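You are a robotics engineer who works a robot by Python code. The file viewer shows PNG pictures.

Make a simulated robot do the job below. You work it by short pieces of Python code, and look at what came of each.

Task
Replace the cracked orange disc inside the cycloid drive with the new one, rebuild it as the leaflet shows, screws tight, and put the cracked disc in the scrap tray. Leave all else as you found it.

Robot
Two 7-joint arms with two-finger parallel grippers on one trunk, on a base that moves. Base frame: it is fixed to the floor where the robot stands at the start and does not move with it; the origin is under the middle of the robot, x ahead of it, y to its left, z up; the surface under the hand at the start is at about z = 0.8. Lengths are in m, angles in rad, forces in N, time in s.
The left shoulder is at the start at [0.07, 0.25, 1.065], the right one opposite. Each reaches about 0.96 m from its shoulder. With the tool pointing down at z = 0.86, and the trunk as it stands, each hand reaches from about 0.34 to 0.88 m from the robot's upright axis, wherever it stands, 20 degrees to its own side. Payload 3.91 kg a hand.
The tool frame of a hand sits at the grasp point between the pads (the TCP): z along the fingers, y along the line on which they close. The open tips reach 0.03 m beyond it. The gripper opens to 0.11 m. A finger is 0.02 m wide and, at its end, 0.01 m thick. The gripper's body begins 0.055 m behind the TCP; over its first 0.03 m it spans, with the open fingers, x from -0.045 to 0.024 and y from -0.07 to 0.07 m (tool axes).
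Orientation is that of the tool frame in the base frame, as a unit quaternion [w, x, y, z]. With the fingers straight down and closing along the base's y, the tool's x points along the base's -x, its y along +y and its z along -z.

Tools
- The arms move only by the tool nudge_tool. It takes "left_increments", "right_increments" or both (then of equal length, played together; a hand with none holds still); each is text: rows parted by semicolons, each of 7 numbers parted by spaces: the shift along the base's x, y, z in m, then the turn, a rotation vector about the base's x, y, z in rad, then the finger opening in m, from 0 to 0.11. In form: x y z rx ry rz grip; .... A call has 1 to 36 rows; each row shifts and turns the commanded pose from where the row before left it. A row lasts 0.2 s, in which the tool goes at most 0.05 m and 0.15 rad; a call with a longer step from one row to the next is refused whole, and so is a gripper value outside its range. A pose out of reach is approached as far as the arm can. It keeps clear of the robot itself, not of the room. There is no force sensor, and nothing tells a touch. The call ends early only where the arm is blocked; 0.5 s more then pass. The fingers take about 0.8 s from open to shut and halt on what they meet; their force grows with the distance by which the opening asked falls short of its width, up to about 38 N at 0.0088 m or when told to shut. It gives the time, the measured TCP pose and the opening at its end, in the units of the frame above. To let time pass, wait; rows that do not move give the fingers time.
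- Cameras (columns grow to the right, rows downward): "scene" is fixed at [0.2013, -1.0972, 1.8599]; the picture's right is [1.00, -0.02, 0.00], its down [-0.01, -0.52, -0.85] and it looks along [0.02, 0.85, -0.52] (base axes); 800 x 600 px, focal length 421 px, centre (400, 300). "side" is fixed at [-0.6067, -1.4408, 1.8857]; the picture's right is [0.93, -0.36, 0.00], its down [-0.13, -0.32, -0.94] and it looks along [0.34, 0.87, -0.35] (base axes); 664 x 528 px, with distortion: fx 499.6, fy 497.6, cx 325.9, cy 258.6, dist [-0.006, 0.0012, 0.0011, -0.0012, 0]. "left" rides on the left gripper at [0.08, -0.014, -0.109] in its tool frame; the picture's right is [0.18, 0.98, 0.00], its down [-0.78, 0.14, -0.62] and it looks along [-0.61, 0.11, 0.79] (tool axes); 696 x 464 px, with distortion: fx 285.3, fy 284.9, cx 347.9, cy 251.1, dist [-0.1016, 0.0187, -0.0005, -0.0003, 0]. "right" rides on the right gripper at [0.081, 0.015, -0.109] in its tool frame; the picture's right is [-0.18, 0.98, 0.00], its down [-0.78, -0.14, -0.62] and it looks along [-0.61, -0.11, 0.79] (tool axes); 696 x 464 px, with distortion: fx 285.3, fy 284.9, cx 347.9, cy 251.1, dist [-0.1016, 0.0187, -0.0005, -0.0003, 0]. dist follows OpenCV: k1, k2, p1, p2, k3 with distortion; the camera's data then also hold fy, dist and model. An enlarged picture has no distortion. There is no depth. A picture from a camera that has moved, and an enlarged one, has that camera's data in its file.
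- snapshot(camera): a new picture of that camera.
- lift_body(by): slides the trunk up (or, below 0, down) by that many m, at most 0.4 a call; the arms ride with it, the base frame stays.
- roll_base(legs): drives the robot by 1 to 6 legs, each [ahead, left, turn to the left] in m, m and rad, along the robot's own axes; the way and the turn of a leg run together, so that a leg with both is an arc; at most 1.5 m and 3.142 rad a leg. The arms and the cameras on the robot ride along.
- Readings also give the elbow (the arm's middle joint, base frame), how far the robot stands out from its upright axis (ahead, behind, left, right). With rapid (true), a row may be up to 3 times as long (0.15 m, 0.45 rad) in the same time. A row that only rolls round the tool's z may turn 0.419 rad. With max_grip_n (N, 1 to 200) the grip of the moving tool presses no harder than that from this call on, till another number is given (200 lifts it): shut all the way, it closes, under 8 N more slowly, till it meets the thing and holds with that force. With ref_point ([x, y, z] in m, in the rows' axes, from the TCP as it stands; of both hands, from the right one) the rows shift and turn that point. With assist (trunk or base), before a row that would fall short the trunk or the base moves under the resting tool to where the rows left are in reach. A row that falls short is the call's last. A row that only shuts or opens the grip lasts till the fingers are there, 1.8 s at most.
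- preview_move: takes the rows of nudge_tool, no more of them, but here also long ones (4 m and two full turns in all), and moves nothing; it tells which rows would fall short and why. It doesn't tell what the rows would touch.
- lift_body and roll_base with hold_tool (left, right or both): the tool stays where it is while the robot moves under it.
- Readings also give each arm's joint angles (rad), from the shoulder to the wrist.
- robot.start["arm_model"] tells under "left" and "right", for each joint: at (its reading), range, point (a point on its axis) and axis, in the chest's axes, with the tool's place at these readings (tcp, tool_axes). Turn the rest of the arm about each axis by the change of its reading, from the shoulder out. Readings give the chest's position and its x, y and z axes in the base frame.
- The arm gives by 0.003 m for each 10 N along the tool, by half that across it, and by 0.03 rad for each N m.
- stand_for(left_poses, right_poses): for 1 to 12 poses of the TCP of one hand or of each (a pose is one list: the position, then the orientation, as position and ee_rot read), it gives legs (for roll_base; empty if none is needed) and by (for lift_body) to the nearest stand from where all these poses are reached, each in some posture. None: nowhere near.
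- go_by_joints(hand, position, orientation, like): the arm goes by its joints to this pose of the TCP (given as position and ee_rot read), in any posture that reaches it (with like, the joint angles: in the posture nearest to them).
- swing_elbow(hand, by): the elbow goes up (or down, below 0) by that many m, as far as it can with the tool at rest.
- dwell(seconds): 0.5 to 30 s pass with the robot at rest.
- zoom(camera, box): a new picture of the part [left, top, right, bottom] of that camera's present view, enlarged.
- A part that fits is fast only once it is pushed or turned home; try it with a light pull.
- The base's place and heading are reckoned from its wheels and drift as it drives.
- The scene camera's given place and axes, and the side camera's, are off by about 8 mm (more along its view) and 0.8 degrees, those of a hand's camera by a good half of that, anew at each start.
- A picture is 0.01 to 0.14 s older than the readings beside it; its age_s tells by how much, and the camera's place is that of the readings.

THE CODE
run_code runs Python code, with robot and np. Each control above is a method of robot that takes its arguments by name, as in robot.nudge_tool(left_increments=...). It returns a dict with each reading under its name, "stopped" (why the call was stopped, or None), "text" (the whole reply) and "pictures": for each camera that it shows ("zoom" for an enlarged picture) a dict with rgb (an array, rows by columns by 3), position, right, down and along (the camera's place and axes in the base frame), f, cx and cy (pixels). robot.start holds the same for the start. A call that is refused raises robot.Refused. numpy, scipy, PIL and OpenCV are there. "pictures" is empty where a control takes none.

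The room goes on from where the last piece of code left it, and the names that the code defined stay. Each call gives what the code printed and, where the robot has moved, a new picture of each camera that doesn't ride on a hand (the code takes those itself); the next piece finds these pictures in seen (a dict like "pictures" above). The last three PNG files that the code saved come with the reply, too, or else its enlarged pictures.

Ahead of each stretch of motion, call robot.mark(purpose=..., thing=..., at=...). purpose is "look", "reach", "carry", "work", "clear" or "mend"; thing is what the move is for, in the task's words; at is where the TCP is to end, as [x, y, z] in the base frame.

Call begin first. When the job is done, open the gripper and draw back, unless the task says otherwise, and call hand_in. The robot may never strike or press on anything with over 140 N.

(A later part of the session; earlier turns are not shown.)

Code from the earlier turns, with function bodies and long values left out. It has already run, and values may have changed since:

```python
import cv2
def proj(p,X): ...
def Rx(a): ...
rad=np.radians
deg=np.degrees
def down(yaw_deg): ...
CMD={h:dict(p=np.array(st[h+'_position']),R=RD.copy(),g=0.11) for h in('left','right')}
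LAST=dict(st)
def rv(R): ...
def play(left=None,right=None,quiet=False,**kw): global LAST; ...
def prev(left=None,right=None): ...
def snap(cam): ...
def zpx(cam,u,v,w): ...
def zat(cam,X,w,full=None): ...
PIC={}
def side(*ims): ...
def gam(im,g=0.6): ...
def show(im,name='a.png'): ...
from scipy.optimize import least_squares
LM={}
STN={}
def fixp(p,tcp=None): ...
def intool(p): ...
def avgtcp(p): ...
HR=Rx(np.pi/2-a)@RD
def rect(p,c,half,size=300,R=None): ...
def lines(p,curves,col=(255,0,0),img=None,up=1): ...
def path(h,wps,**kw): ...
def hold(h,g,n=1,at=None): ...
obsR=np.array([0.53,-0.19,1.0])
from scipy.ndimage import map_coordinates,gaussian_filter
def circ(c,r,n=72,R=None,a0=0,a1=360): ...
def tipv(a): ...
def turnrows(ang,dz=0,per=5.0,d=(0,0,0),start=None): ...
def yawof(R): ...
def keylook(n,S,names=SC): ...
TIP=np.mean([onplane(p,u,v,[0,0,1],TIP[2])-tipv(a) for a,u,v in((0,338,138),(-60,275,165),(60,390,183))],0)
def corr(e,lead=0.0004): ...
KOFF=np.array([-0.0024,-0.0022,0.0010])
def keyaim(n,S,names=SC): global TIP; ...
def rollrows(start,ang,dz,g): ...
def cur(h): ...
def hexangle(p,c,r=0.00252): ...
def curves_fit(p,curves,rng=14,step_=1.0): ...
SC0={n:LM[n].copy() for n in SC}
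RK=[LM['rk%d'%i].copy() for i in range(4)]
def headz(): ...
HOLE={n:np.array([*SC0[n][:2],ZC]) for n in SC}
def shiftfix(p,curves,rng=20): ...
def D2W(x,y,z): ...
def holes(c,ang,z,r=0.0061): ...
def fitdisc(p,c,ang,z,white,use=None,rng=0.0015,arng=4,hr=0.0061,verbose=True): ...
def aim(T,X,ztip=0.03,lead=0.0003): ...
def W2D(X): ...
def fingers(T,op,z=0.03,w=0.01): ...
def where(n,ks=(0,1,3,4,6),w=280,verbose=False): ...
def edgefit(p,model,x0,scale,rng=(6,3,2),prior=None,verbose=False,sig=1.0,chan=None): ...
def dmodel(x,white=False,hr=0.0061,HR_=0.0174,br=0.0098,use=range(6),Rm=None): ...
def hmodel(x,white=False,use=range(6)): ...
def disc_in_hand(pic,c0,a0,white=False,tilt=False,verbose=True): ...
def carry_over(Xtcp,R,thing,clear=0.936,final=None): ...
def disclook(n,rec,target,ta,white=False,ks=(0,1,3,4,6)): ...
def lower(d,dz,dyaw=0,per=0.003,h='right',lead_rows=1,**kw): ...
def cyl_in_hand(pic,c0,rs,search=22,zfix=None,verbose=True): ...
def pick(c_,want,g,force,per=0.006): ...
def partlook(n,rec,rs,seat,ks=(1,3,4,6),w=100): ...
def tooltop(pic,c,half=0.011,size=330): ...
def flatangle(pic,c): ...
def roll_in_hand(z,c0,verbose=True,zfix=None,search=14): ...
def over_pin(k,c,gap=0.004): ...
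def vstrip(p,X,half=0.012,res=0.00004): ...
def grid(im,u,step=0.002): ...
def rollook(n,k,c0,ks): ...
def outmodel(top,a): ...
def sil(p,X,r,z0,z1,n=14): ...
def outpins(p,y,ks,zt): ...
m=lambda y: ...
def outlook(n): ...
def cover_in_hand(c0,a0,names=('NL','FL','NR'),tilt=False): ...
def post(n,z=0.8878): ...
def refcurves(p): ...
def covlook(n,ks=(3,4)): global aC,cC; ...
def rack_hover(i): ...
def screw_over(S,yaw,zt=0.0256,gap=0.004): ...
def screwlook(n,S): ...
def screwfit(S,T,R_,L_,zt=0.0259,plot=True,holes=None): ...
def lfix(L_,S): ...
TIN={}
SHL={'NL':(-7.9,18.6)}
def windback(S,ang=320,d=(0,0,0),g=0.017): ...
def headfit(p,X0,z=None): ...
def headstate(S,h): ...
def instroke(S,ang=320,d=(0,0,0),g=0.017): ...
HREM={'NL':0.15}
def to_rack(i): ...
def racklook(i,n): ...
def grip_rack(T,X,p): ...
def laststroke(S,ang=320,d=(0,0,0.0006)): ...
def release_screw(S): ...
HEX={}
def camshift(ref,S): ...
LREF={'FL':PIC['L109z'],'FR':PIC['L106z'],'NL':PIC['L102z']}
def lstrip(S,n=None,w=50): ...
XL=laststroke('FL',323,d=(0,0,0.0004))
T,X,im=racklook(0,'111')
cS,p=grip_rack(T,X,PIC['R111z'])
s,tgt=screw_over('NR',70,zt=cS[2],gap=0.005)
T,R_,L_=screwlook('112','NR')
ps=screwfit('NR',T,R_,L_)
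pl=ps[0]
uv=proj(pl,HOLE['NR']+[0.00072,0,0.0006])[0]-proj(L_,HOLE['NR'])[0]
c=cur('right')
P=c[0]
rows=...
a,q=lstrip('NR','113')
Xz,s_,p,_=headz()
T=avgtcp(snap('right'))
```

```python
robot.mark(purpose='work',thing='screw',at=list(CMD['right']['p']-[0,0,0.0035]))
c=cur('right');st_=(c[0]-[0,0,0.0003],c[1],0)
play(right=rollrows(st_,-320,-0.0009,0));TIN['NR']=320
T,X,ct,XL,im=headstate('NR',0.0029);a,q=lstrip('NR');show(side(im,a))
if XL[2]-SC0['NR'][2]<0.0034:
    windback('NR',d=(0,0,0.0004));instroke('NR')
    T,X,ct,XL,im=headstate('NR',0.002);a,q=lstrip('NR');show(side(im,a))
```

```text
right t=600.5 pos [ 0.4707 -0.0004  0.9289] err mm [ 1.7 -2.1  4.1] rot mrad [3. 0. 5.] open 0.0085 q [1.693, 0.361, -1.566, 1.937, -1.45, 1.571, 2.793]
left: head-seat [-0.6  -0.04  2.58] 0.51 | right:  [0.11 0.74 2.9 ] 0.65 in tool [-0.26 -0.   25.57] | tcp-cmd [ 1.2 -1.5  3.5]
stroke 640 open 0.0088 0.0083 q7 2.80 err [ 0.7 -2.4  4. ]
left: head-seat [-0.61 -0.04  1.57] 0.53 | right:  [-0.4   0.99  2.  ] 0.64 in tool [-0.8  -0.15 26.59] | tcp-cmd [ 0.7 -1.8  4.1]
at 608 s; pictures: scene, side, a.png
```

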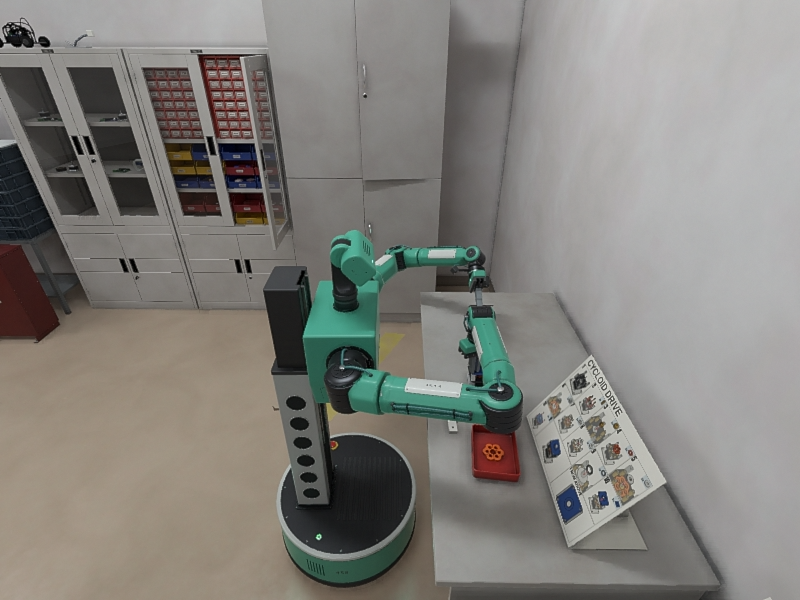

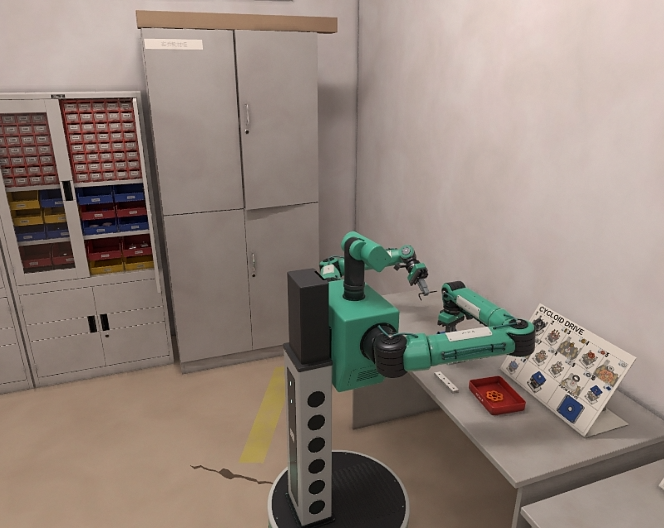

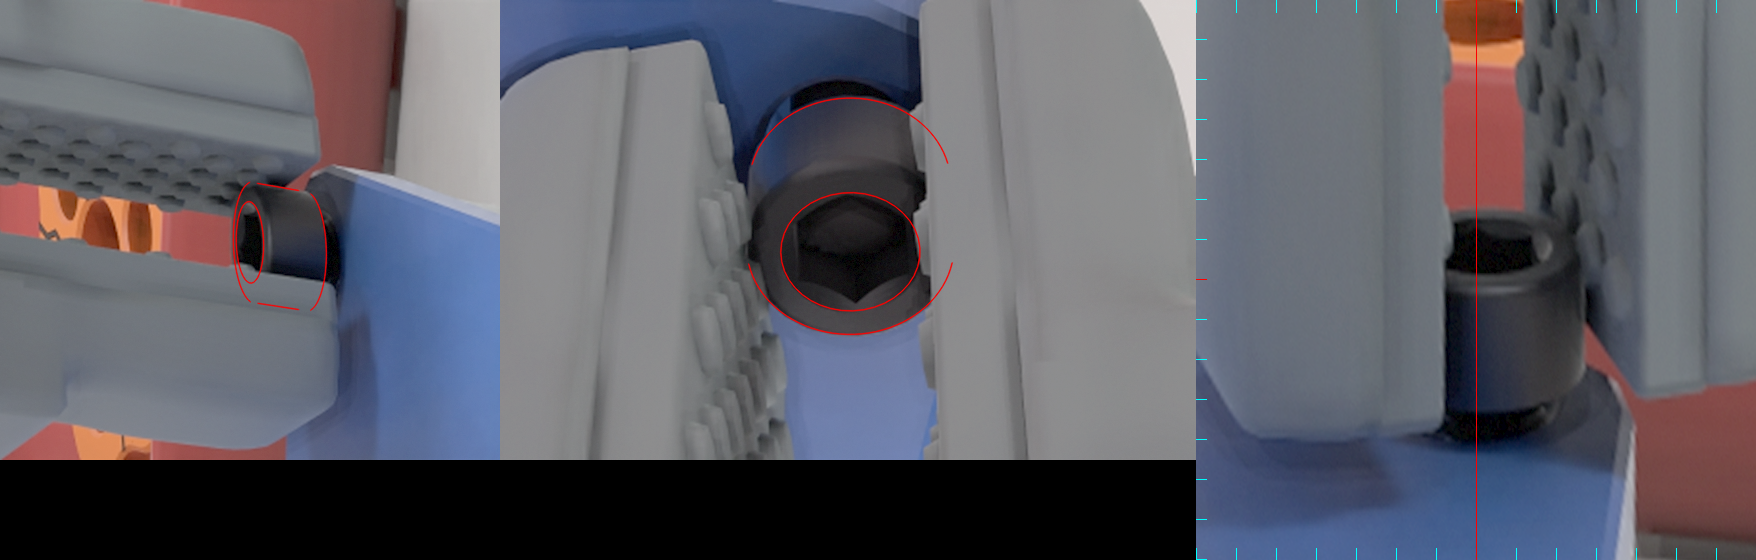

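```python
windback('NR',d=(0,0,-0.0004));instroke('NR')
T,X,ct,XL,im=headstate('NR',0.001)
XL=laststroke('NR',322,d=(0,0,np.clip(0.0258-ct[2],-0.0005,0.0006)));HREM['NR']=(XL[2]-SC0['NR'][2])*1e3
```

```text
stroke 960 open 0.009 0.0086 q7 2.80 err [ 1.1 -2.1  5.2]
left: head-seat [-0.72 -0.04  0.99] 0.57 | right:  [-0.6   1.28  1.  ] 0.68 in tool [-0.76 -0.16 26.71] | tcp-cmd [ 0.4 -1.4  4.5]
right t=624.8 pos [ 0.4706 -0.001   0.9251] err mm [ 1.6 -2.7  3.4] rot mrad [ 5. -4.  8.] open 0.009 q [1.67, 0.361, -1.546, 1.939, -1.468, 1.588, 2.827]
left: head-seat [-0.67 -0.04  0.08] 0.52 | right:  [-0.23  0.96  0.3 ] 0.71 in tool [-0.92 -0.07 25.27] | tcp-cmd [ 0.9 -1.9  3.7]
at 625 s; pictures: scene, side, a.png
```

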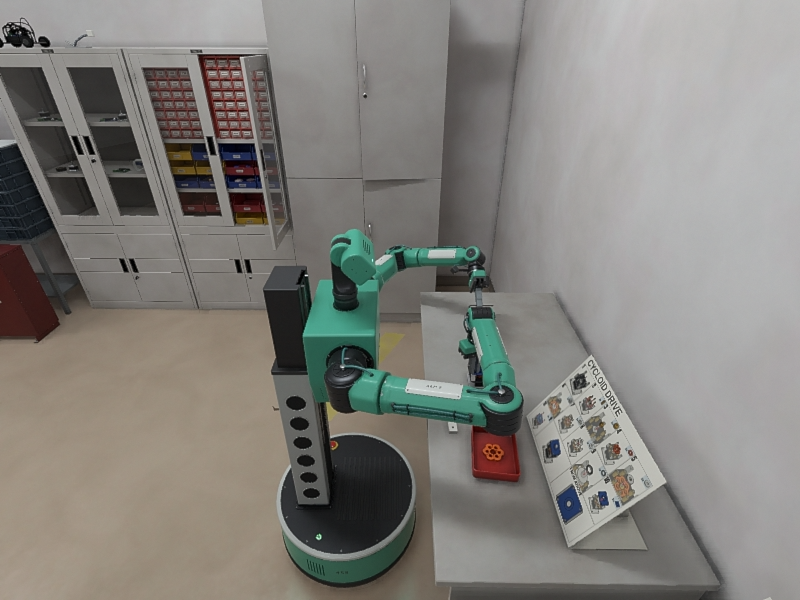

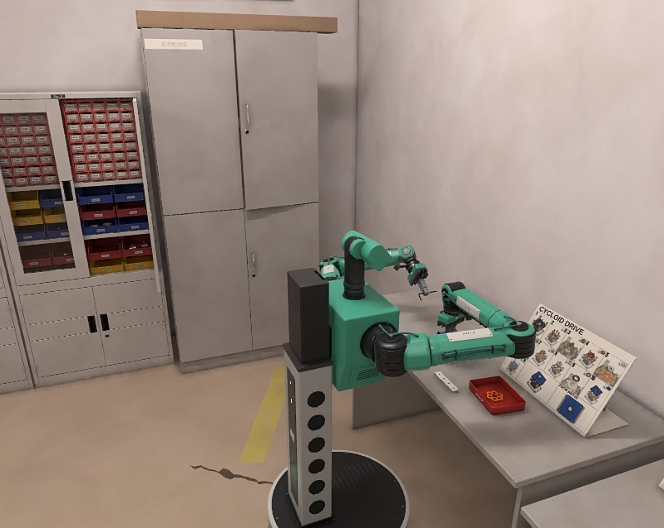

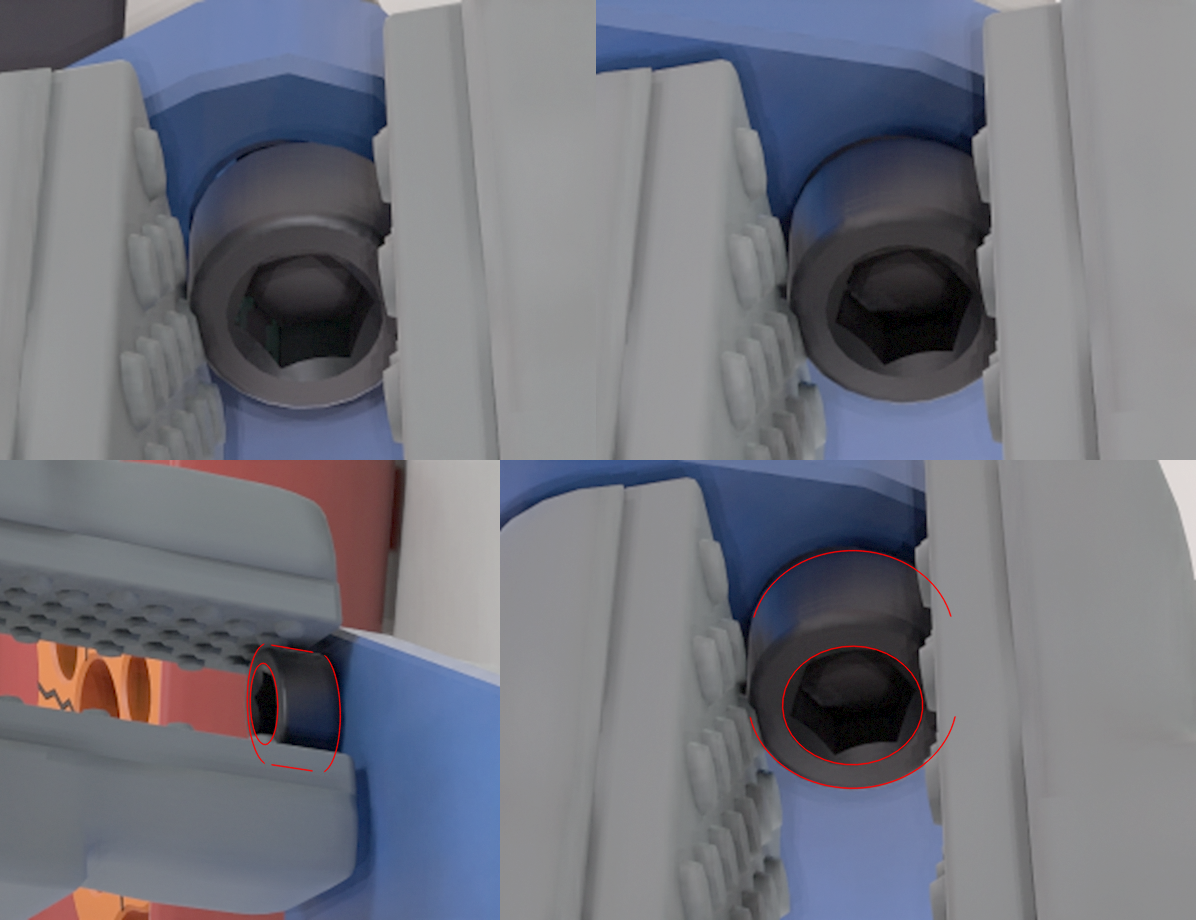

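```python
release_screw('NR')
print(obsR,HR,yawof(CMD['right']['R']))
c=CMD['right']['p'];y0=yawof(CMD['right']['R'])-360
def tiltR(t,yaw): return Rx(rad(55*t))@down(yaw)
s=path('right',[(c+[0,0,0.010],None,0.02)],v=0.006,ease=False)
o=np.array(obsR)
s+=path('right',[([c[0],c[1],0.96],down(y0+15),0.02),([c[0]+0.015,-0.06,0.985],down(y0+130),0.02),([c[0]+0.04,-0.13,1.0],tiltR(0.3,-45),0.02),(o,HR,0.02)],v=0.035,w=0.14,blend=0.02,start=s[-1])
print(len(s));r=prev(right=s[:36])
show(gam(PIC['hexNR'][0]['rgb']))
```

```text
hex NR 17.5
[ 0.53 -0.19  1.  ] [[-1.      0.      0.    ]
 [ 0.      0.5736  0.8192]
 [ 0.      0.8192 -0.5736]] 108.00003702683232
37
every row is in reach
at 625 s; pictures: scene, side, a.png
```

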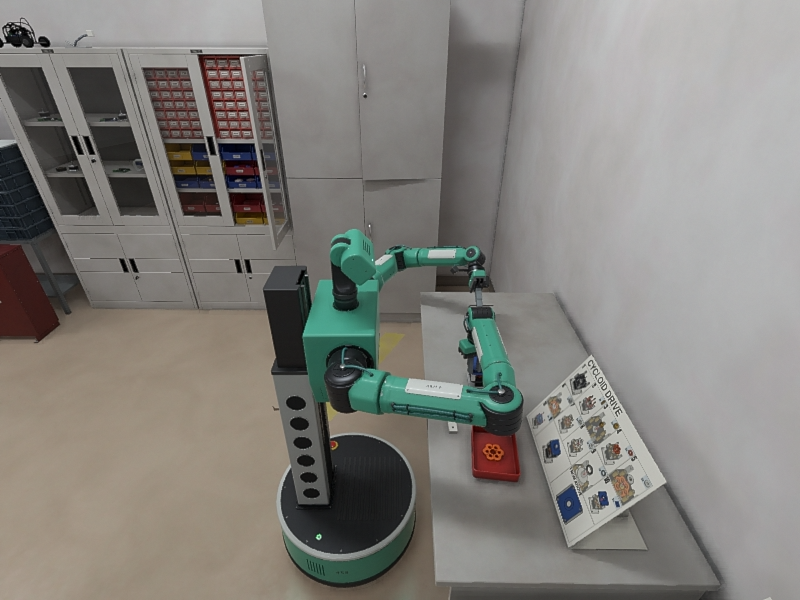

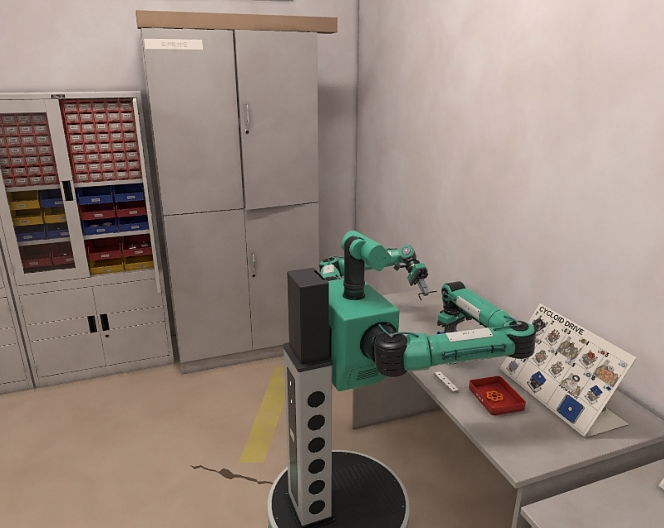

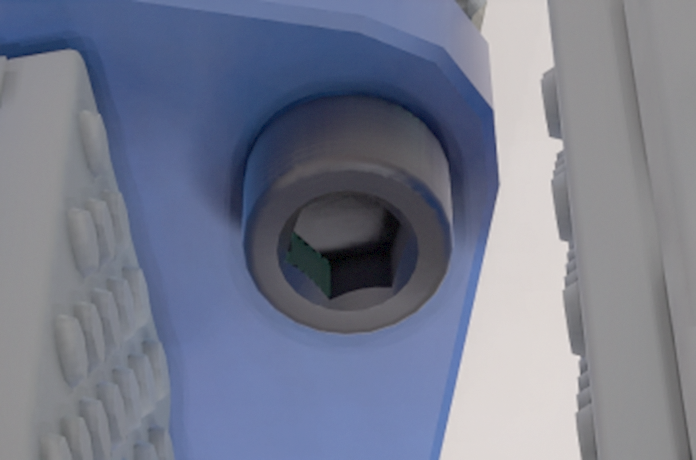

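```python
def hexview(p,X,a):
    im=np.ascontiguousarray(gam(rect(p,X-[0,0,0.0004],0.0055,330),0.5));k=330/0.011
    for i in range(6):
        b=rad(a+60*i);cv2.circle(im,(int(round(164.5-np.sin(b)*0.0034*k)),int(round(164.5-np.cos(b)*0.0034*k))),2,(255,0,0),-1)
    return im
a_,q=lstrip('NL',w=45);XL,sl,cs=headfit(q,SC0['NL']+[0,0,0.0002]);HEX['NL']=hexangle(q,XL);PIC['hexNL']=(q,XL);print(HEX)
show(side(*[hexview(*PIC['hex'+S],HEX[S]) for S in('NL','FR','FL','NR')]))
print(TIP,KOFF,LM)
```

```text
{'FR': np.float64(46.0), 'FL': np.float64(12.0), 'NR': np.float64(17.5), 'NL': np.float64(50.0)}
[ 0.0398 -0.001   0.0534] [-0.0024 -0.0022  0.001 ] {'FL': array([0.5501, 0.0754, 0.9   ]), 'FR': array([ 0.5479, -0.0024,  0.9   ]), 'NL': array([0.4722, 0.0777, 0.9   ]), 'NR': array([ 0.47  , -0.0002,  0.9001]), 'bFR': array([ 0.5435, -0.0087,  0.8089]), 'bNL': array([0.4765, 0.0836, 0.8085]), 'bNR': array([ 0.4734, -0.0069,  0.8095]), 'k5': array([ 0.4256, -0.5051,  0.806 ]), 'kE': array([ 0.4284, -0.5522,  0.8035]), 'kS': array([ 0.3901, -0.4624,  0.8032]), 'rk0': array([ 0.3842, -0.1665,  0.8111]), 'rk1': array([ 0.385 , -0.1346,  0.8111]), 'rk2': array([ 0.386 , -0.1026,  0.8111]), 'rk3': array([ 0.387 , -0.0708,  0.8108]), 'shaft': array([0.51  , 0.0378, 0.9084]), 'kA': array([ 0.4104, -0.4627,  0.8067]), 'kB': array([ 0.4253, -0.4714,  0.8077]), 'kC': array([ 0.3901, -0.4598,  0.8043]), 'kD': array([ 0.3907, -0.4653,  0.8043])}
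at 625 s; pictures: a.png
```

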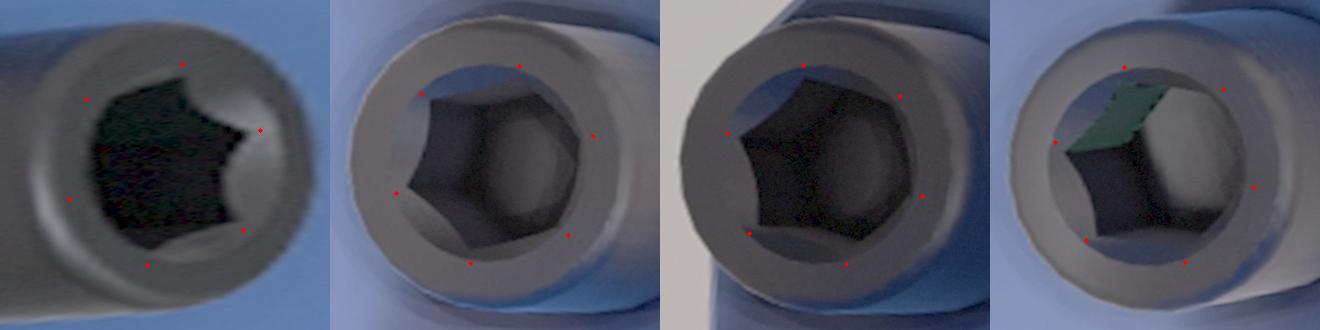

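```python
HEX={'NL':49,'FR':45.5,'FL':12.5,'NR':19}
for S in SC0: LM[S]=SC0[S]+[0,0,0.00025]
def key_first(S,yaw,h=0.0015):
    c=CMD['left'];R=down(yaw);t0=c['p']+c['R']@TIP;t1=np.array(LM[S])+[0,0,h]-KOFF
    wp=[([0.48,0.16,0.96],Rx(rad(-22))@down(yaw*0.55),0),([t1[0],t1[1]+0.004,0.93],R,0),(t1+[0,0,0.008],R,0)]
    s=path('left',wp,v=0.025,w=0.135,start=(t0,c['R'],0),blend=0.012)+[(t1+[0,0,0.003],R,0),(t1,R,0)]
    return [(p-S_@TIP,S_,0) for p,S_,g in s]
sl=key_first('NL',109);print(len(sl))
c=CMD['right']['p']
sr=path('right',[(c+[0,0,0.010],None,0.02)],v=0.006,ease=False)
sr+=path('right',[([c[0],c[1],0.96],down(y0+15),0.02),([c[0]+0.015,-0.06,0.985],down(y0+130),0.02),([c[0]+0.04,-0.13,1.0],tiltR(0.3,-45),0.02),(o,HR,0.02)],v=0.035,w=0.146,blend=0.02,start=sr[-1]);print(len(sr))
sw=turnrows(-210,per=35,start=sl[-1])
r=prev(left=sl[2::3]+[sl[-1]]+sw,right=(sr[1::3]+[sr[-1]]*40)[:len(sl[2::3])+1+len(sw)])
print({k:v for k,v in r.items() if k not in('pictures','text')})
```

```text
21
36
every row is in reach
{'stopped': None, 'every row is in reach': ''}
at 625 s; pictures: scene, side
```

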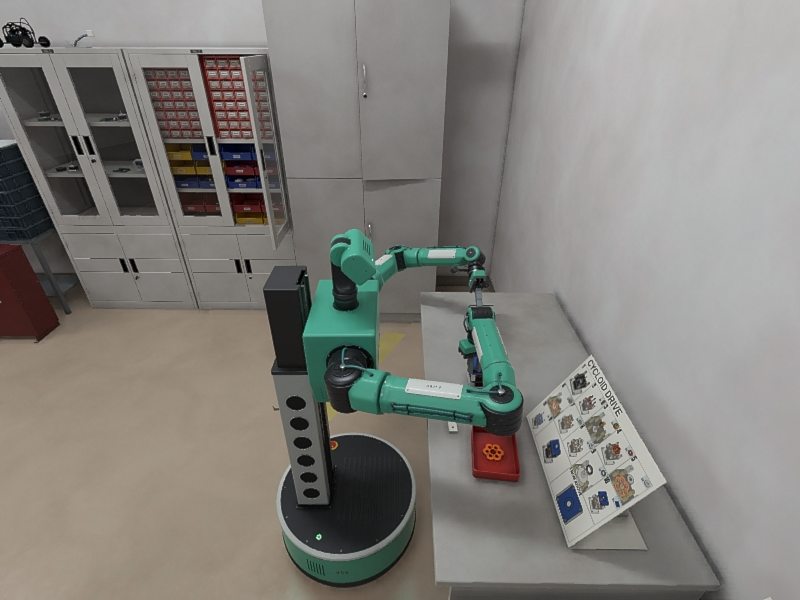

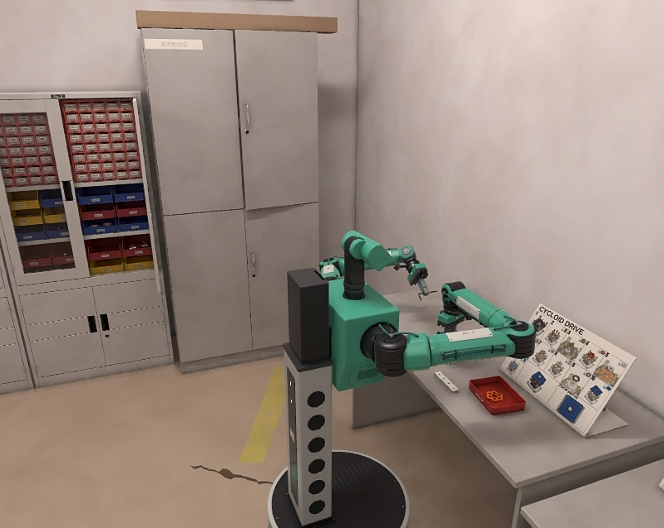

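```python
sl=key_first('NL',109,h=0.0025)
robot.mark(purpose='reach',thing='screw',at=list(sl[-1][0]))
play(left=hold('left',0,len(sr)-len(sl))+sl,right=sr,max_grip_n=200)
e=keyaim('114','NL')
```

```text
left t=634.1 pos [0.4573 0.1161 0.9567] err mm [-3.4 -1.1  1.8] rot mrad [ 1.  2. -6.] open 0.0037 q [2.501, 0.37, -2.414, 2.114, 2.258, -0.923, 3.019]
right t=634.1 pos [ 0.5318 -0.1922  1.0031] err mm [ 1.8 -2.2  3.1] rot mrad [-1. -3.  5.] open 0.02 q [1.127, 1.021, -0.871, 1.932, -1.035, 1.22, -2.337]
tip moved [0.41 0.93 0.  ] 0.88
tip-socket mm [-1.93 -0.27  2.6 ] true-cmd [-3.58 -1.78  1.1 ] rot [ 0.7  0.4 -5.9] yaw 108.7
at 634 s; pictures: scene, side, a.png
```

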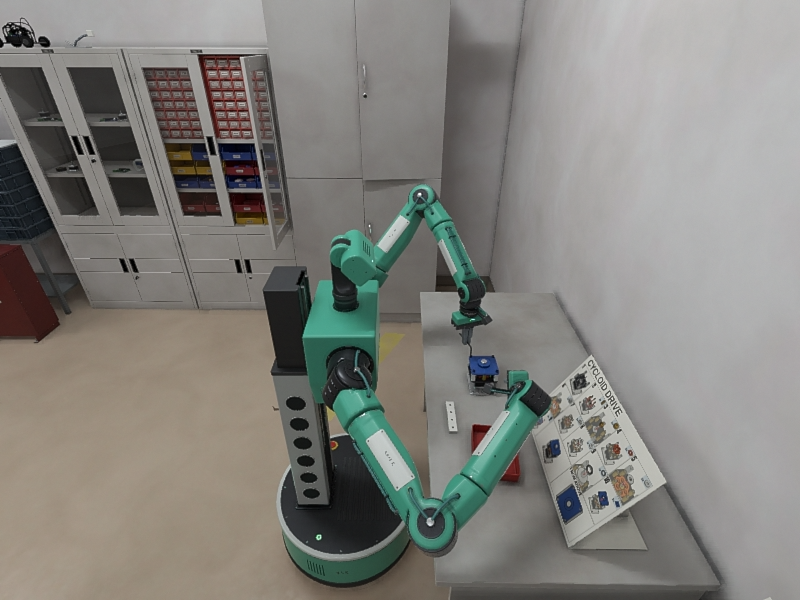

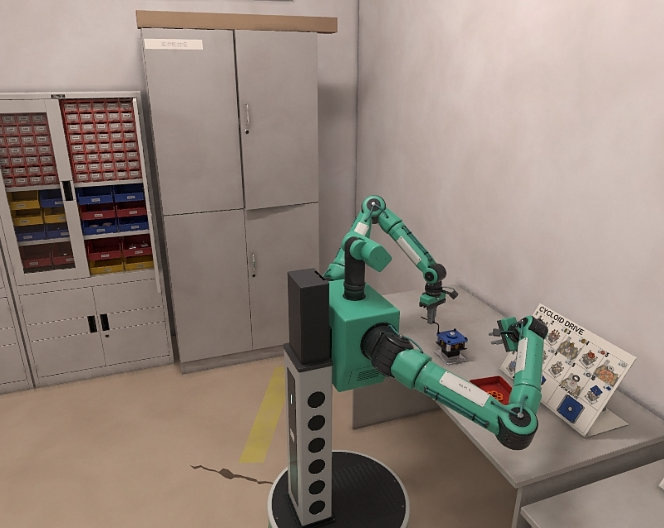

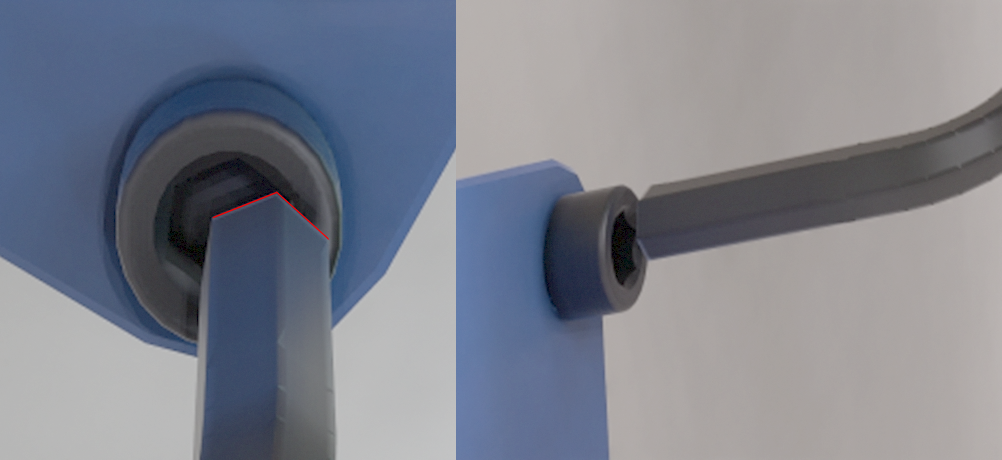

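```python
d=corr(e[:2],0.0003);c=CMD['left']
play(left=[(c['p']+[d[0],d[1],-0.0005],c['R'],0),(c['p']+[d[0],d[1],-0.0014],c['R'],0)])
e=keyaim('115','NL')
```

```text
left t=634.6 pos [0.4587 0.1156 0.9556] err mm [-3.7 -1.7  2.1] rot mrad [ 2. -1. -6.] open 0.0037 q [2.498, 0.367, -2.414, 2.108, 2.258, -0.923, 3.019]
tip moved [-0.04  0.23  0.  ] 0.92
tip-socket mm [-0.9  -0.91  1.92] true-cmd [-3.96 -2.53  1.82] rot [ 1.4 -0.6 -6.7] yaw 108.6
at 635 s; pictures: scene, side, a.png
```

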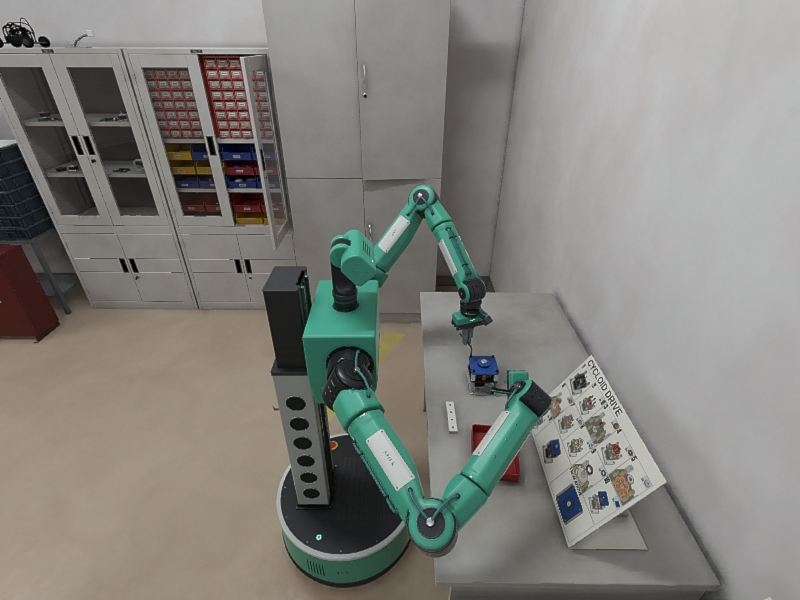

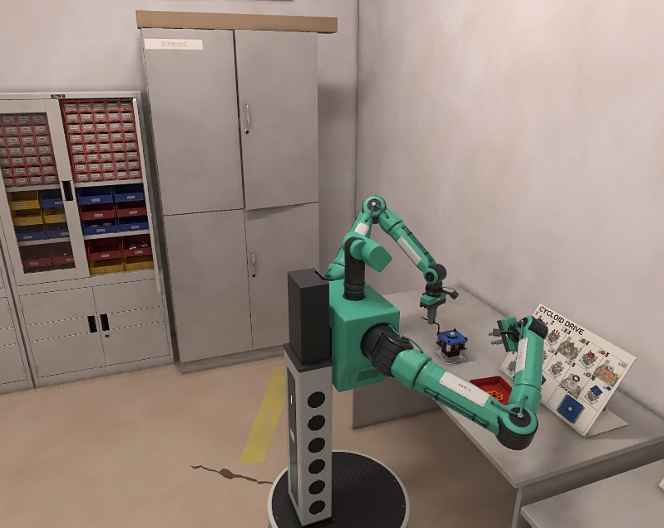

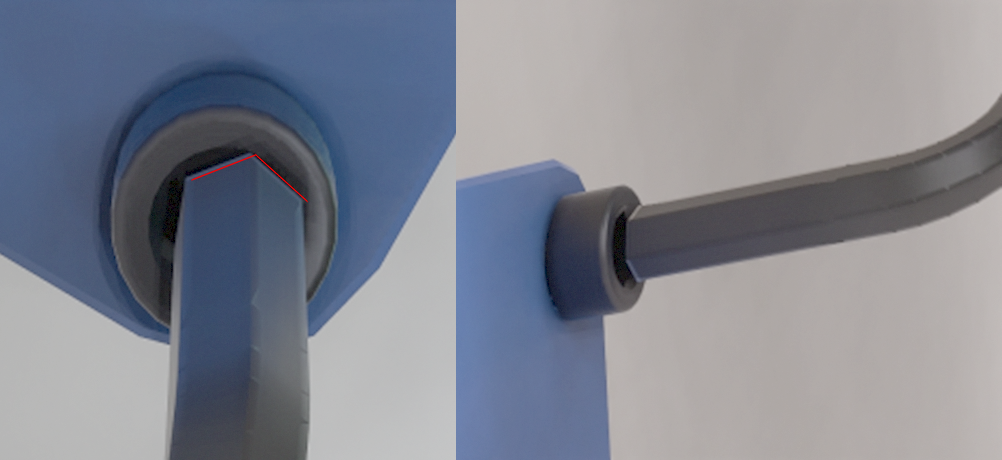

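```python
def keycurves(tip,R,campos,L=0.014):
    V=[tip+R@tipv(a) for a in range(0,360,60)];up=-R[:,2];v=campos-tip;v-=up*(v@up);v/=np.linalg.norm(v);s=np.cross(v,up)
    lat=[(x-tip)@s for x in V];fr=[(x-tip)@v for x in V];i0,i1=int(np.argmin(lat)),int(np.argmax(lat));cs=[]
    for i in range(6):
        if i in(i0,i1): cs.append(np.linspace(V[i],V[i]+up*L,24))
        j=(i+1)%6
        if fr[i]+fr[j]>0.001: cs.append(np.linspace(V[i],V[j],16))
    return cs
def keytri(n,S,plot=True):
    TL=STN[('left',PIC['L'+n]['k'])];tip0=TL[0]+TL[1]@TIP;qs=[];uvs=[];ims=[]
    for c in 'LR':
        p=fixp(PIC[c+n+'z'],TL) if c=='L' else fixp(PIC[c+n+'z']);top=LM[S];v=p['position']-top;a0=deg(np.arctan2(v[1],v[0]))
        hc=[circ(top-[0,0,0.0059],0.00485,40,a0=a0-75,a1=a0+75),circ(top-[0,0,0.0002],0.0046,40,a0=a0-80,a1=a0+80),circ(top,0.00325,30,a0=a0-80,a1=a0+80)]+(sil(p,top,0.0048,top[2]-0.0052,top[2]-0.0008,14) if c=='R' else [circ(top-[0,0,0.0004],0.00485,20,a0=a0+80,a1=a0+130),circ(top-[0,0,0.0004],0.00485,20,a0=a0-130,a1=a0-80)])
        q,sh,s1=shiftfix(p,hc,30);kc=keycurves(tip0,TL[1],q['position'],0.006 if c=='L' else 0.012);sh2,s2=curves_fit(q,kc,24,0.5);qs.append(q);uvs.append(proj(q,tip0)[0]+sh2)
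        print(c,sh,round(s1,2),sh2,round(s2,2),end=' | ')
        ims.append((q,hc))
    s=least_squares(lambda x:np.concatenate([proj(q,x)[0]-uv for q,uv in zip(qs,uvs)]),tip0,x_scale=1e-3);e=s.x-LM[S];print('tip-socket',np.round(e*1e3,2),'res',np.round(s.fun,1))
    if plot: show(side(*[lines(q,hc+keycurves(s.x,TL[1],q['position'],0.008),img=gam(q['rgb'],0.5))[:,100:620] for q,hc in ims]))
    return e
e=keytri('115','NL')
```

```text
L [8.  3.5] 0.67 [-14.5  -5.5] 1.0 | R [-7.5 10. ] 0.8 [-0.5  8. ] 1.0 | tip-socket [-0.28 -0.78  1.76] res [ 0.1  0.1 -0.   0.3]
at 635 s; pictures: a.png
```

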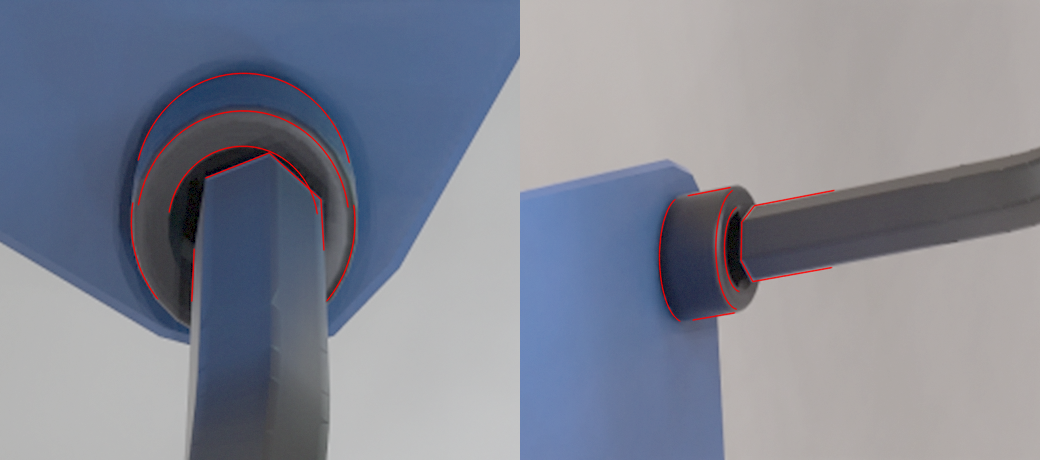

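```python
def seat2(e,depth=0.0038):
    d=corr(e[:2],0.00015);c=CMD['left'];z=-(e[2]+depth)
    play(left=[(c['p']+[d[0]*f,d[1]*f,z*g],c['R'],0) for f,g in((1,.05),(1,.22),(1,.45),(1,.72),(1,1))])
def keydepth(n,S):
    """depth of the key in the socket, from the bend's place in the right picture"""
    e=keylook(n,S);return e
seat2(e);e2=keydepth('116','NL')
```

```text
left t=635.8 pos [0.4605 0.1174 0.9498] err mm [-2.  -0.6  1.9] rot mrad [-0. -0. -6.] open 0.0037 q [2.496, 0.36, -2.429, 2.112, 2.258, -0.902, 3.012]
tip-socket mm [-0.11  0.17 -4.2 ] true-cmd [-3.31 -2.07  1.26] rot [-0.5  0.7 -8.1] yaw 108.5
at 636 s; pictures: scene, side, a.png
```

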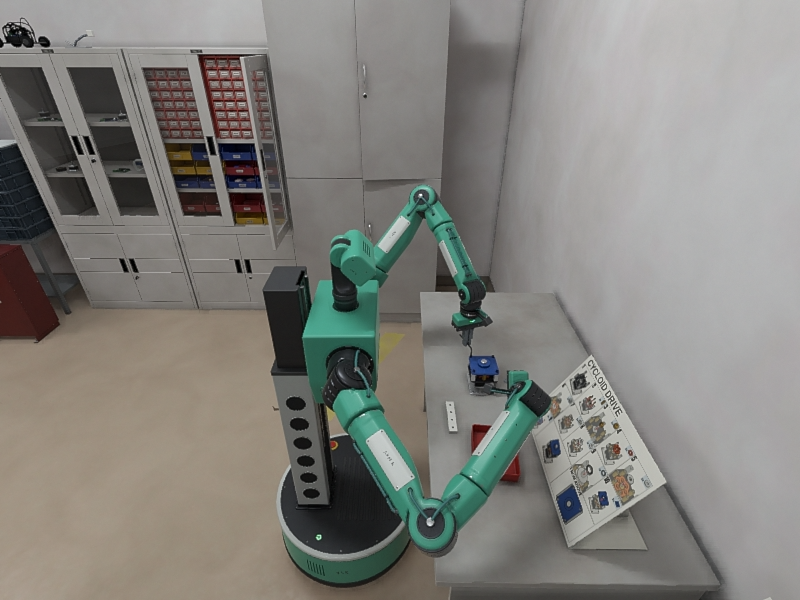

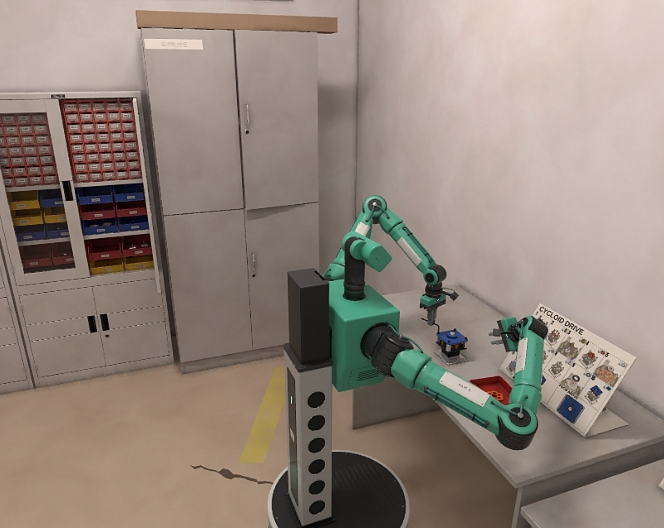

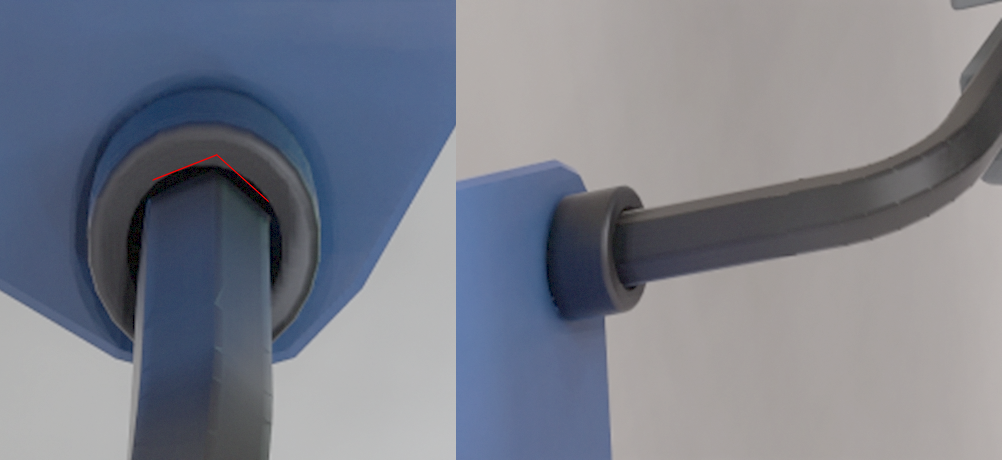

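```python
def keyshift():
    f=snap('left');p0=intool(f);u,v=proj(p0,TIP-[0,0,0.011])[0];p=intool(zpx('left',u,v,60))
    cs=[np.linspace(TIP+tipv(a)-[0,0,0.007],TIP+tipv(a)-[0,0,0.018],30) for a in (-120,60)]
    sh,s_=curves_fit(p,cs,0.01,1.0)
    im=np.sqrt(p['rgb'].astype(float).mean(2)+1);gx=gaussian_filter(im,1.2,order=(0,1));uv=np.concatenate([proj(p,c) for c in cs]);g=np.arange(-90,90,0.25);lim=np.percentile(np.abs(gx),98)
    S_=[np.minimum(np.abs(map_coordinates(gx,[uv[:,1],uv[:,0]+d],order=1)),lim).mean()/lim for d in g];d=g[int(np.argmax(S_))]
    X=TIP-[0,0,0.012];k=(proj(p,X+[0,0.001,0])[0]-proj(p,X)[0])[0]
    return d/k,f,p,[c+[0,d/k*1e-3,0] for c in cs]
KLOG={}
def keystate(S,ang):
    ky,f,p,cs=keyshift();T=avgtcp(f);c=CMD['left'];rz=rv(T[1]@c['R'].T)[2]*1e3;dp=c['R'].T@(T[0]-c['p']-KOFF)*1e3
    st=dict(ang=ang,yaw=yawof(c['R']),ky=ky,rz=rz,dp=dp,g=LAST['left_opening'],q=LAST['left_joint angles'],p=p,cs=cs);KLOG.setdefault(S,[]).append(st)
    print('%s turned %3.0f yaw %6.1f | key y %+.2f mm | give %+.1f mrad | dp tool %s | open %.4f q7 %.2f'%(S,ang,st['yaw'],ky,rz,np.round(dp,1),st['g'],st['q'][6]));return st
KANG={'NL':0}
st0=keystate('NL',0)
def keyturn(S,a,per=4.0):
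    play(left=turnrows(-a,-a/360*0.001,per),quiet=True);KANG[S]+=a;return keystate(S,KANG[S])
robot.mark(purpose='work',thing='screw',at=list(turnrows(-120)[-1][0]))
for i in range(3):
    st=keyturn('NL',14 if i==0 else 12,6)
    if abs(st['ky']-st0['ky'])>0.5 or st['rz']-st0['rz']>9: break
show(side(lines(st0['p'],st0['cs']),lines(st['p'],st['cs'])))
```

```text
NL turned   0 yaw  109.0 | key y -0.23 mm | give -7.4 mrad | dp tool [-1.6 -0.1 -0.4] | open 0.0037 q7 3.01
NL turned  14 yaw   95.0 | key y -0.34 mm | give -4.3 mrad | dp tool [ 0.   0.6 -0.6] | open 0.0037 q7 2.79
NL turned  26 yaw   83.0 | key y -0.37 mm | give -6.0 mrad | dp tool [-0.2  0.3 -0.2] | open 0.0037 q7 2.60
NL turned  38 yaw   71.0 | key y -0.29 mm | give -7.5 mrad | dp tool [-0.3  1.1 -0.4] | open 0.0037 q7 2.42
at 638 s; pictures: scene, side, a.png
```

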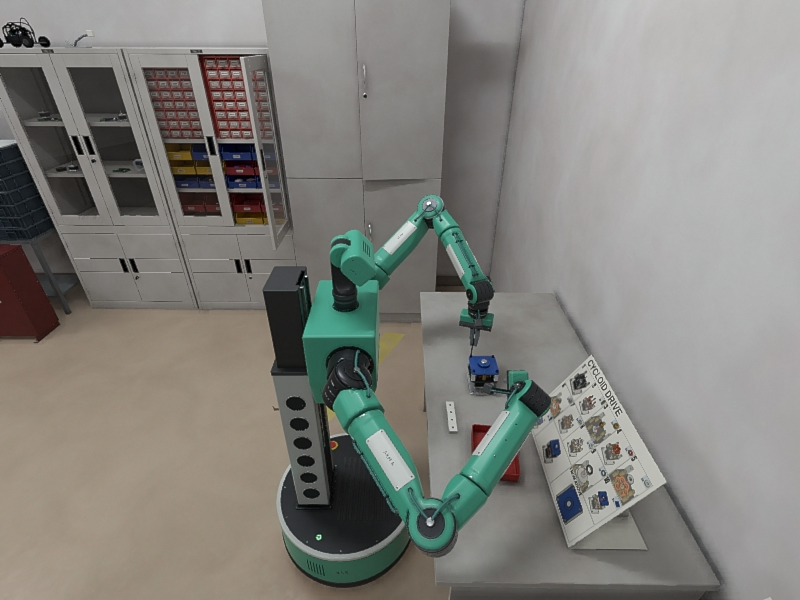

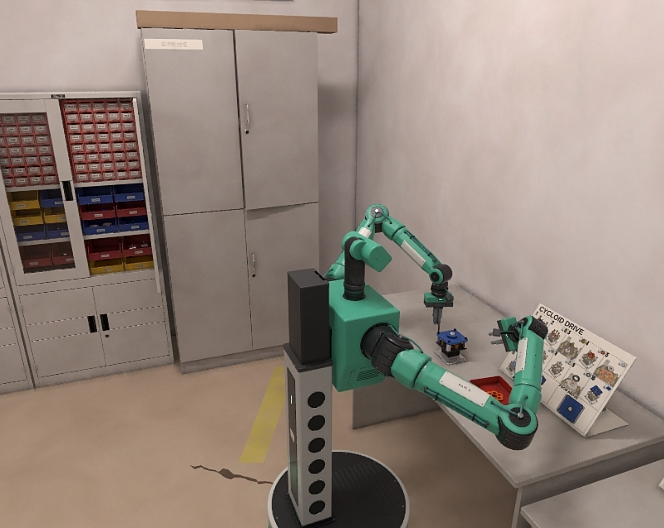

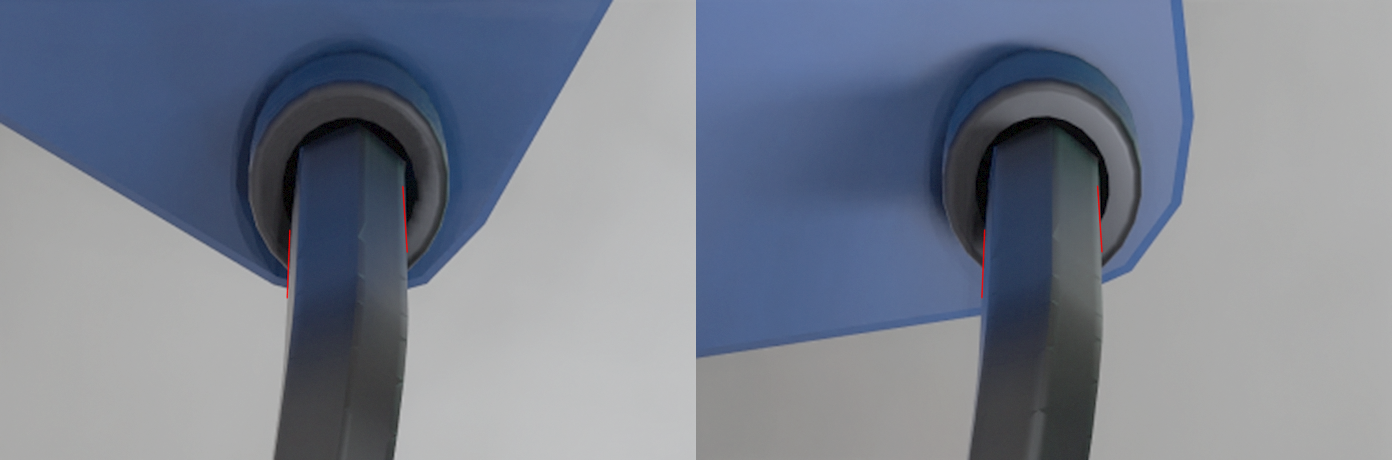

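```python
for i in range(12):
    st=keyturn('NL',12,6)
    if abs(st['ky']+0.3)>0.5 or st['rz']+6>8 or st['g']>0.0041: break
show(side(lines(st['p'],st['cs']),gam(zat('right',LM['NL']+[0,0,0.008],70,fixp(snap('right')))['rgb'],0.5)))
```

```text
NL turned  50 yaw   59.0 | key y -0.13 mm | give -3.4 mrad | dp tool [ 0.4  0.5 -0.3] | open 0.0037 q7 2.24
NL turned  62 yaw   47.0 | key y -0.21 mm | give -8.5 mrad | dp tool [-0.9  0.2 -0.9] | open 0.0037 q7 2.04
NL turned  74 yaw   35.0 | key y -0.19 mm | give -3.4 mrad | dp tool [ 0.8 -0.6 -0.4] | open 0.0037 q7 1.84
NL turned  86 yaw   23.0 | key y -0.32 mm | give -6.8 mrad | dp tool [ 0.8  1.  -0.4] | open 0.0037 q7 1.64
NL turned  98 yaw   11.0 | key y -0.10 mm | give -6.2 mrad | dp tool [ 0.3 -0.1 -0.1] | open 0.0037 q7 1.45
NL turned 110 yaw   -1.0 | key y -0.24 mm | give -4.0 mrad | dp tool [ 0.3  0.1 -0.5] | open 0.0037 q7 1.26
NL turned 122 yaw  -13.0 | key y -0.32 mm | give -7.4 mrad | dp tool [ 1.2 -0.2 -1.5] | open 0.0037 q7 1.07
NL turned 134 yaw  -25.0 | key y -0.30 mm | give -4.1 mrad | dp tool [ 0.1 -0.3 -0.9] | open 0.0037 q7 0.89
NL turned 146 yaw  -37.0 | key y -0.36 mm | give -5.0 mrad | dp tool [ 0.2 -0.8 -1. ] | open 0.0037 q7 0.71
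NL turned 158 yaw  -49.0 | key y -0.43 mm | give -3.4 mrad | dp tool [ 0.   0.6 -0.3] | open 0.0037 q7 0.52
NL turned 170 yaw  -61.0 | key y -0.27 mm | give -11.3 mrad | dp tool [-0.5 -1.4 -1. ] | open 0.0037 q7 0.34
NL turned 182 yaw  -73.0 | key y -0.18 mm | give -9.0 mrad | dp tool [ 0.1 -1.  -0.3] | open 0.0037 q7 0.15
at 647 s; pictures: scene, side, a.png
```

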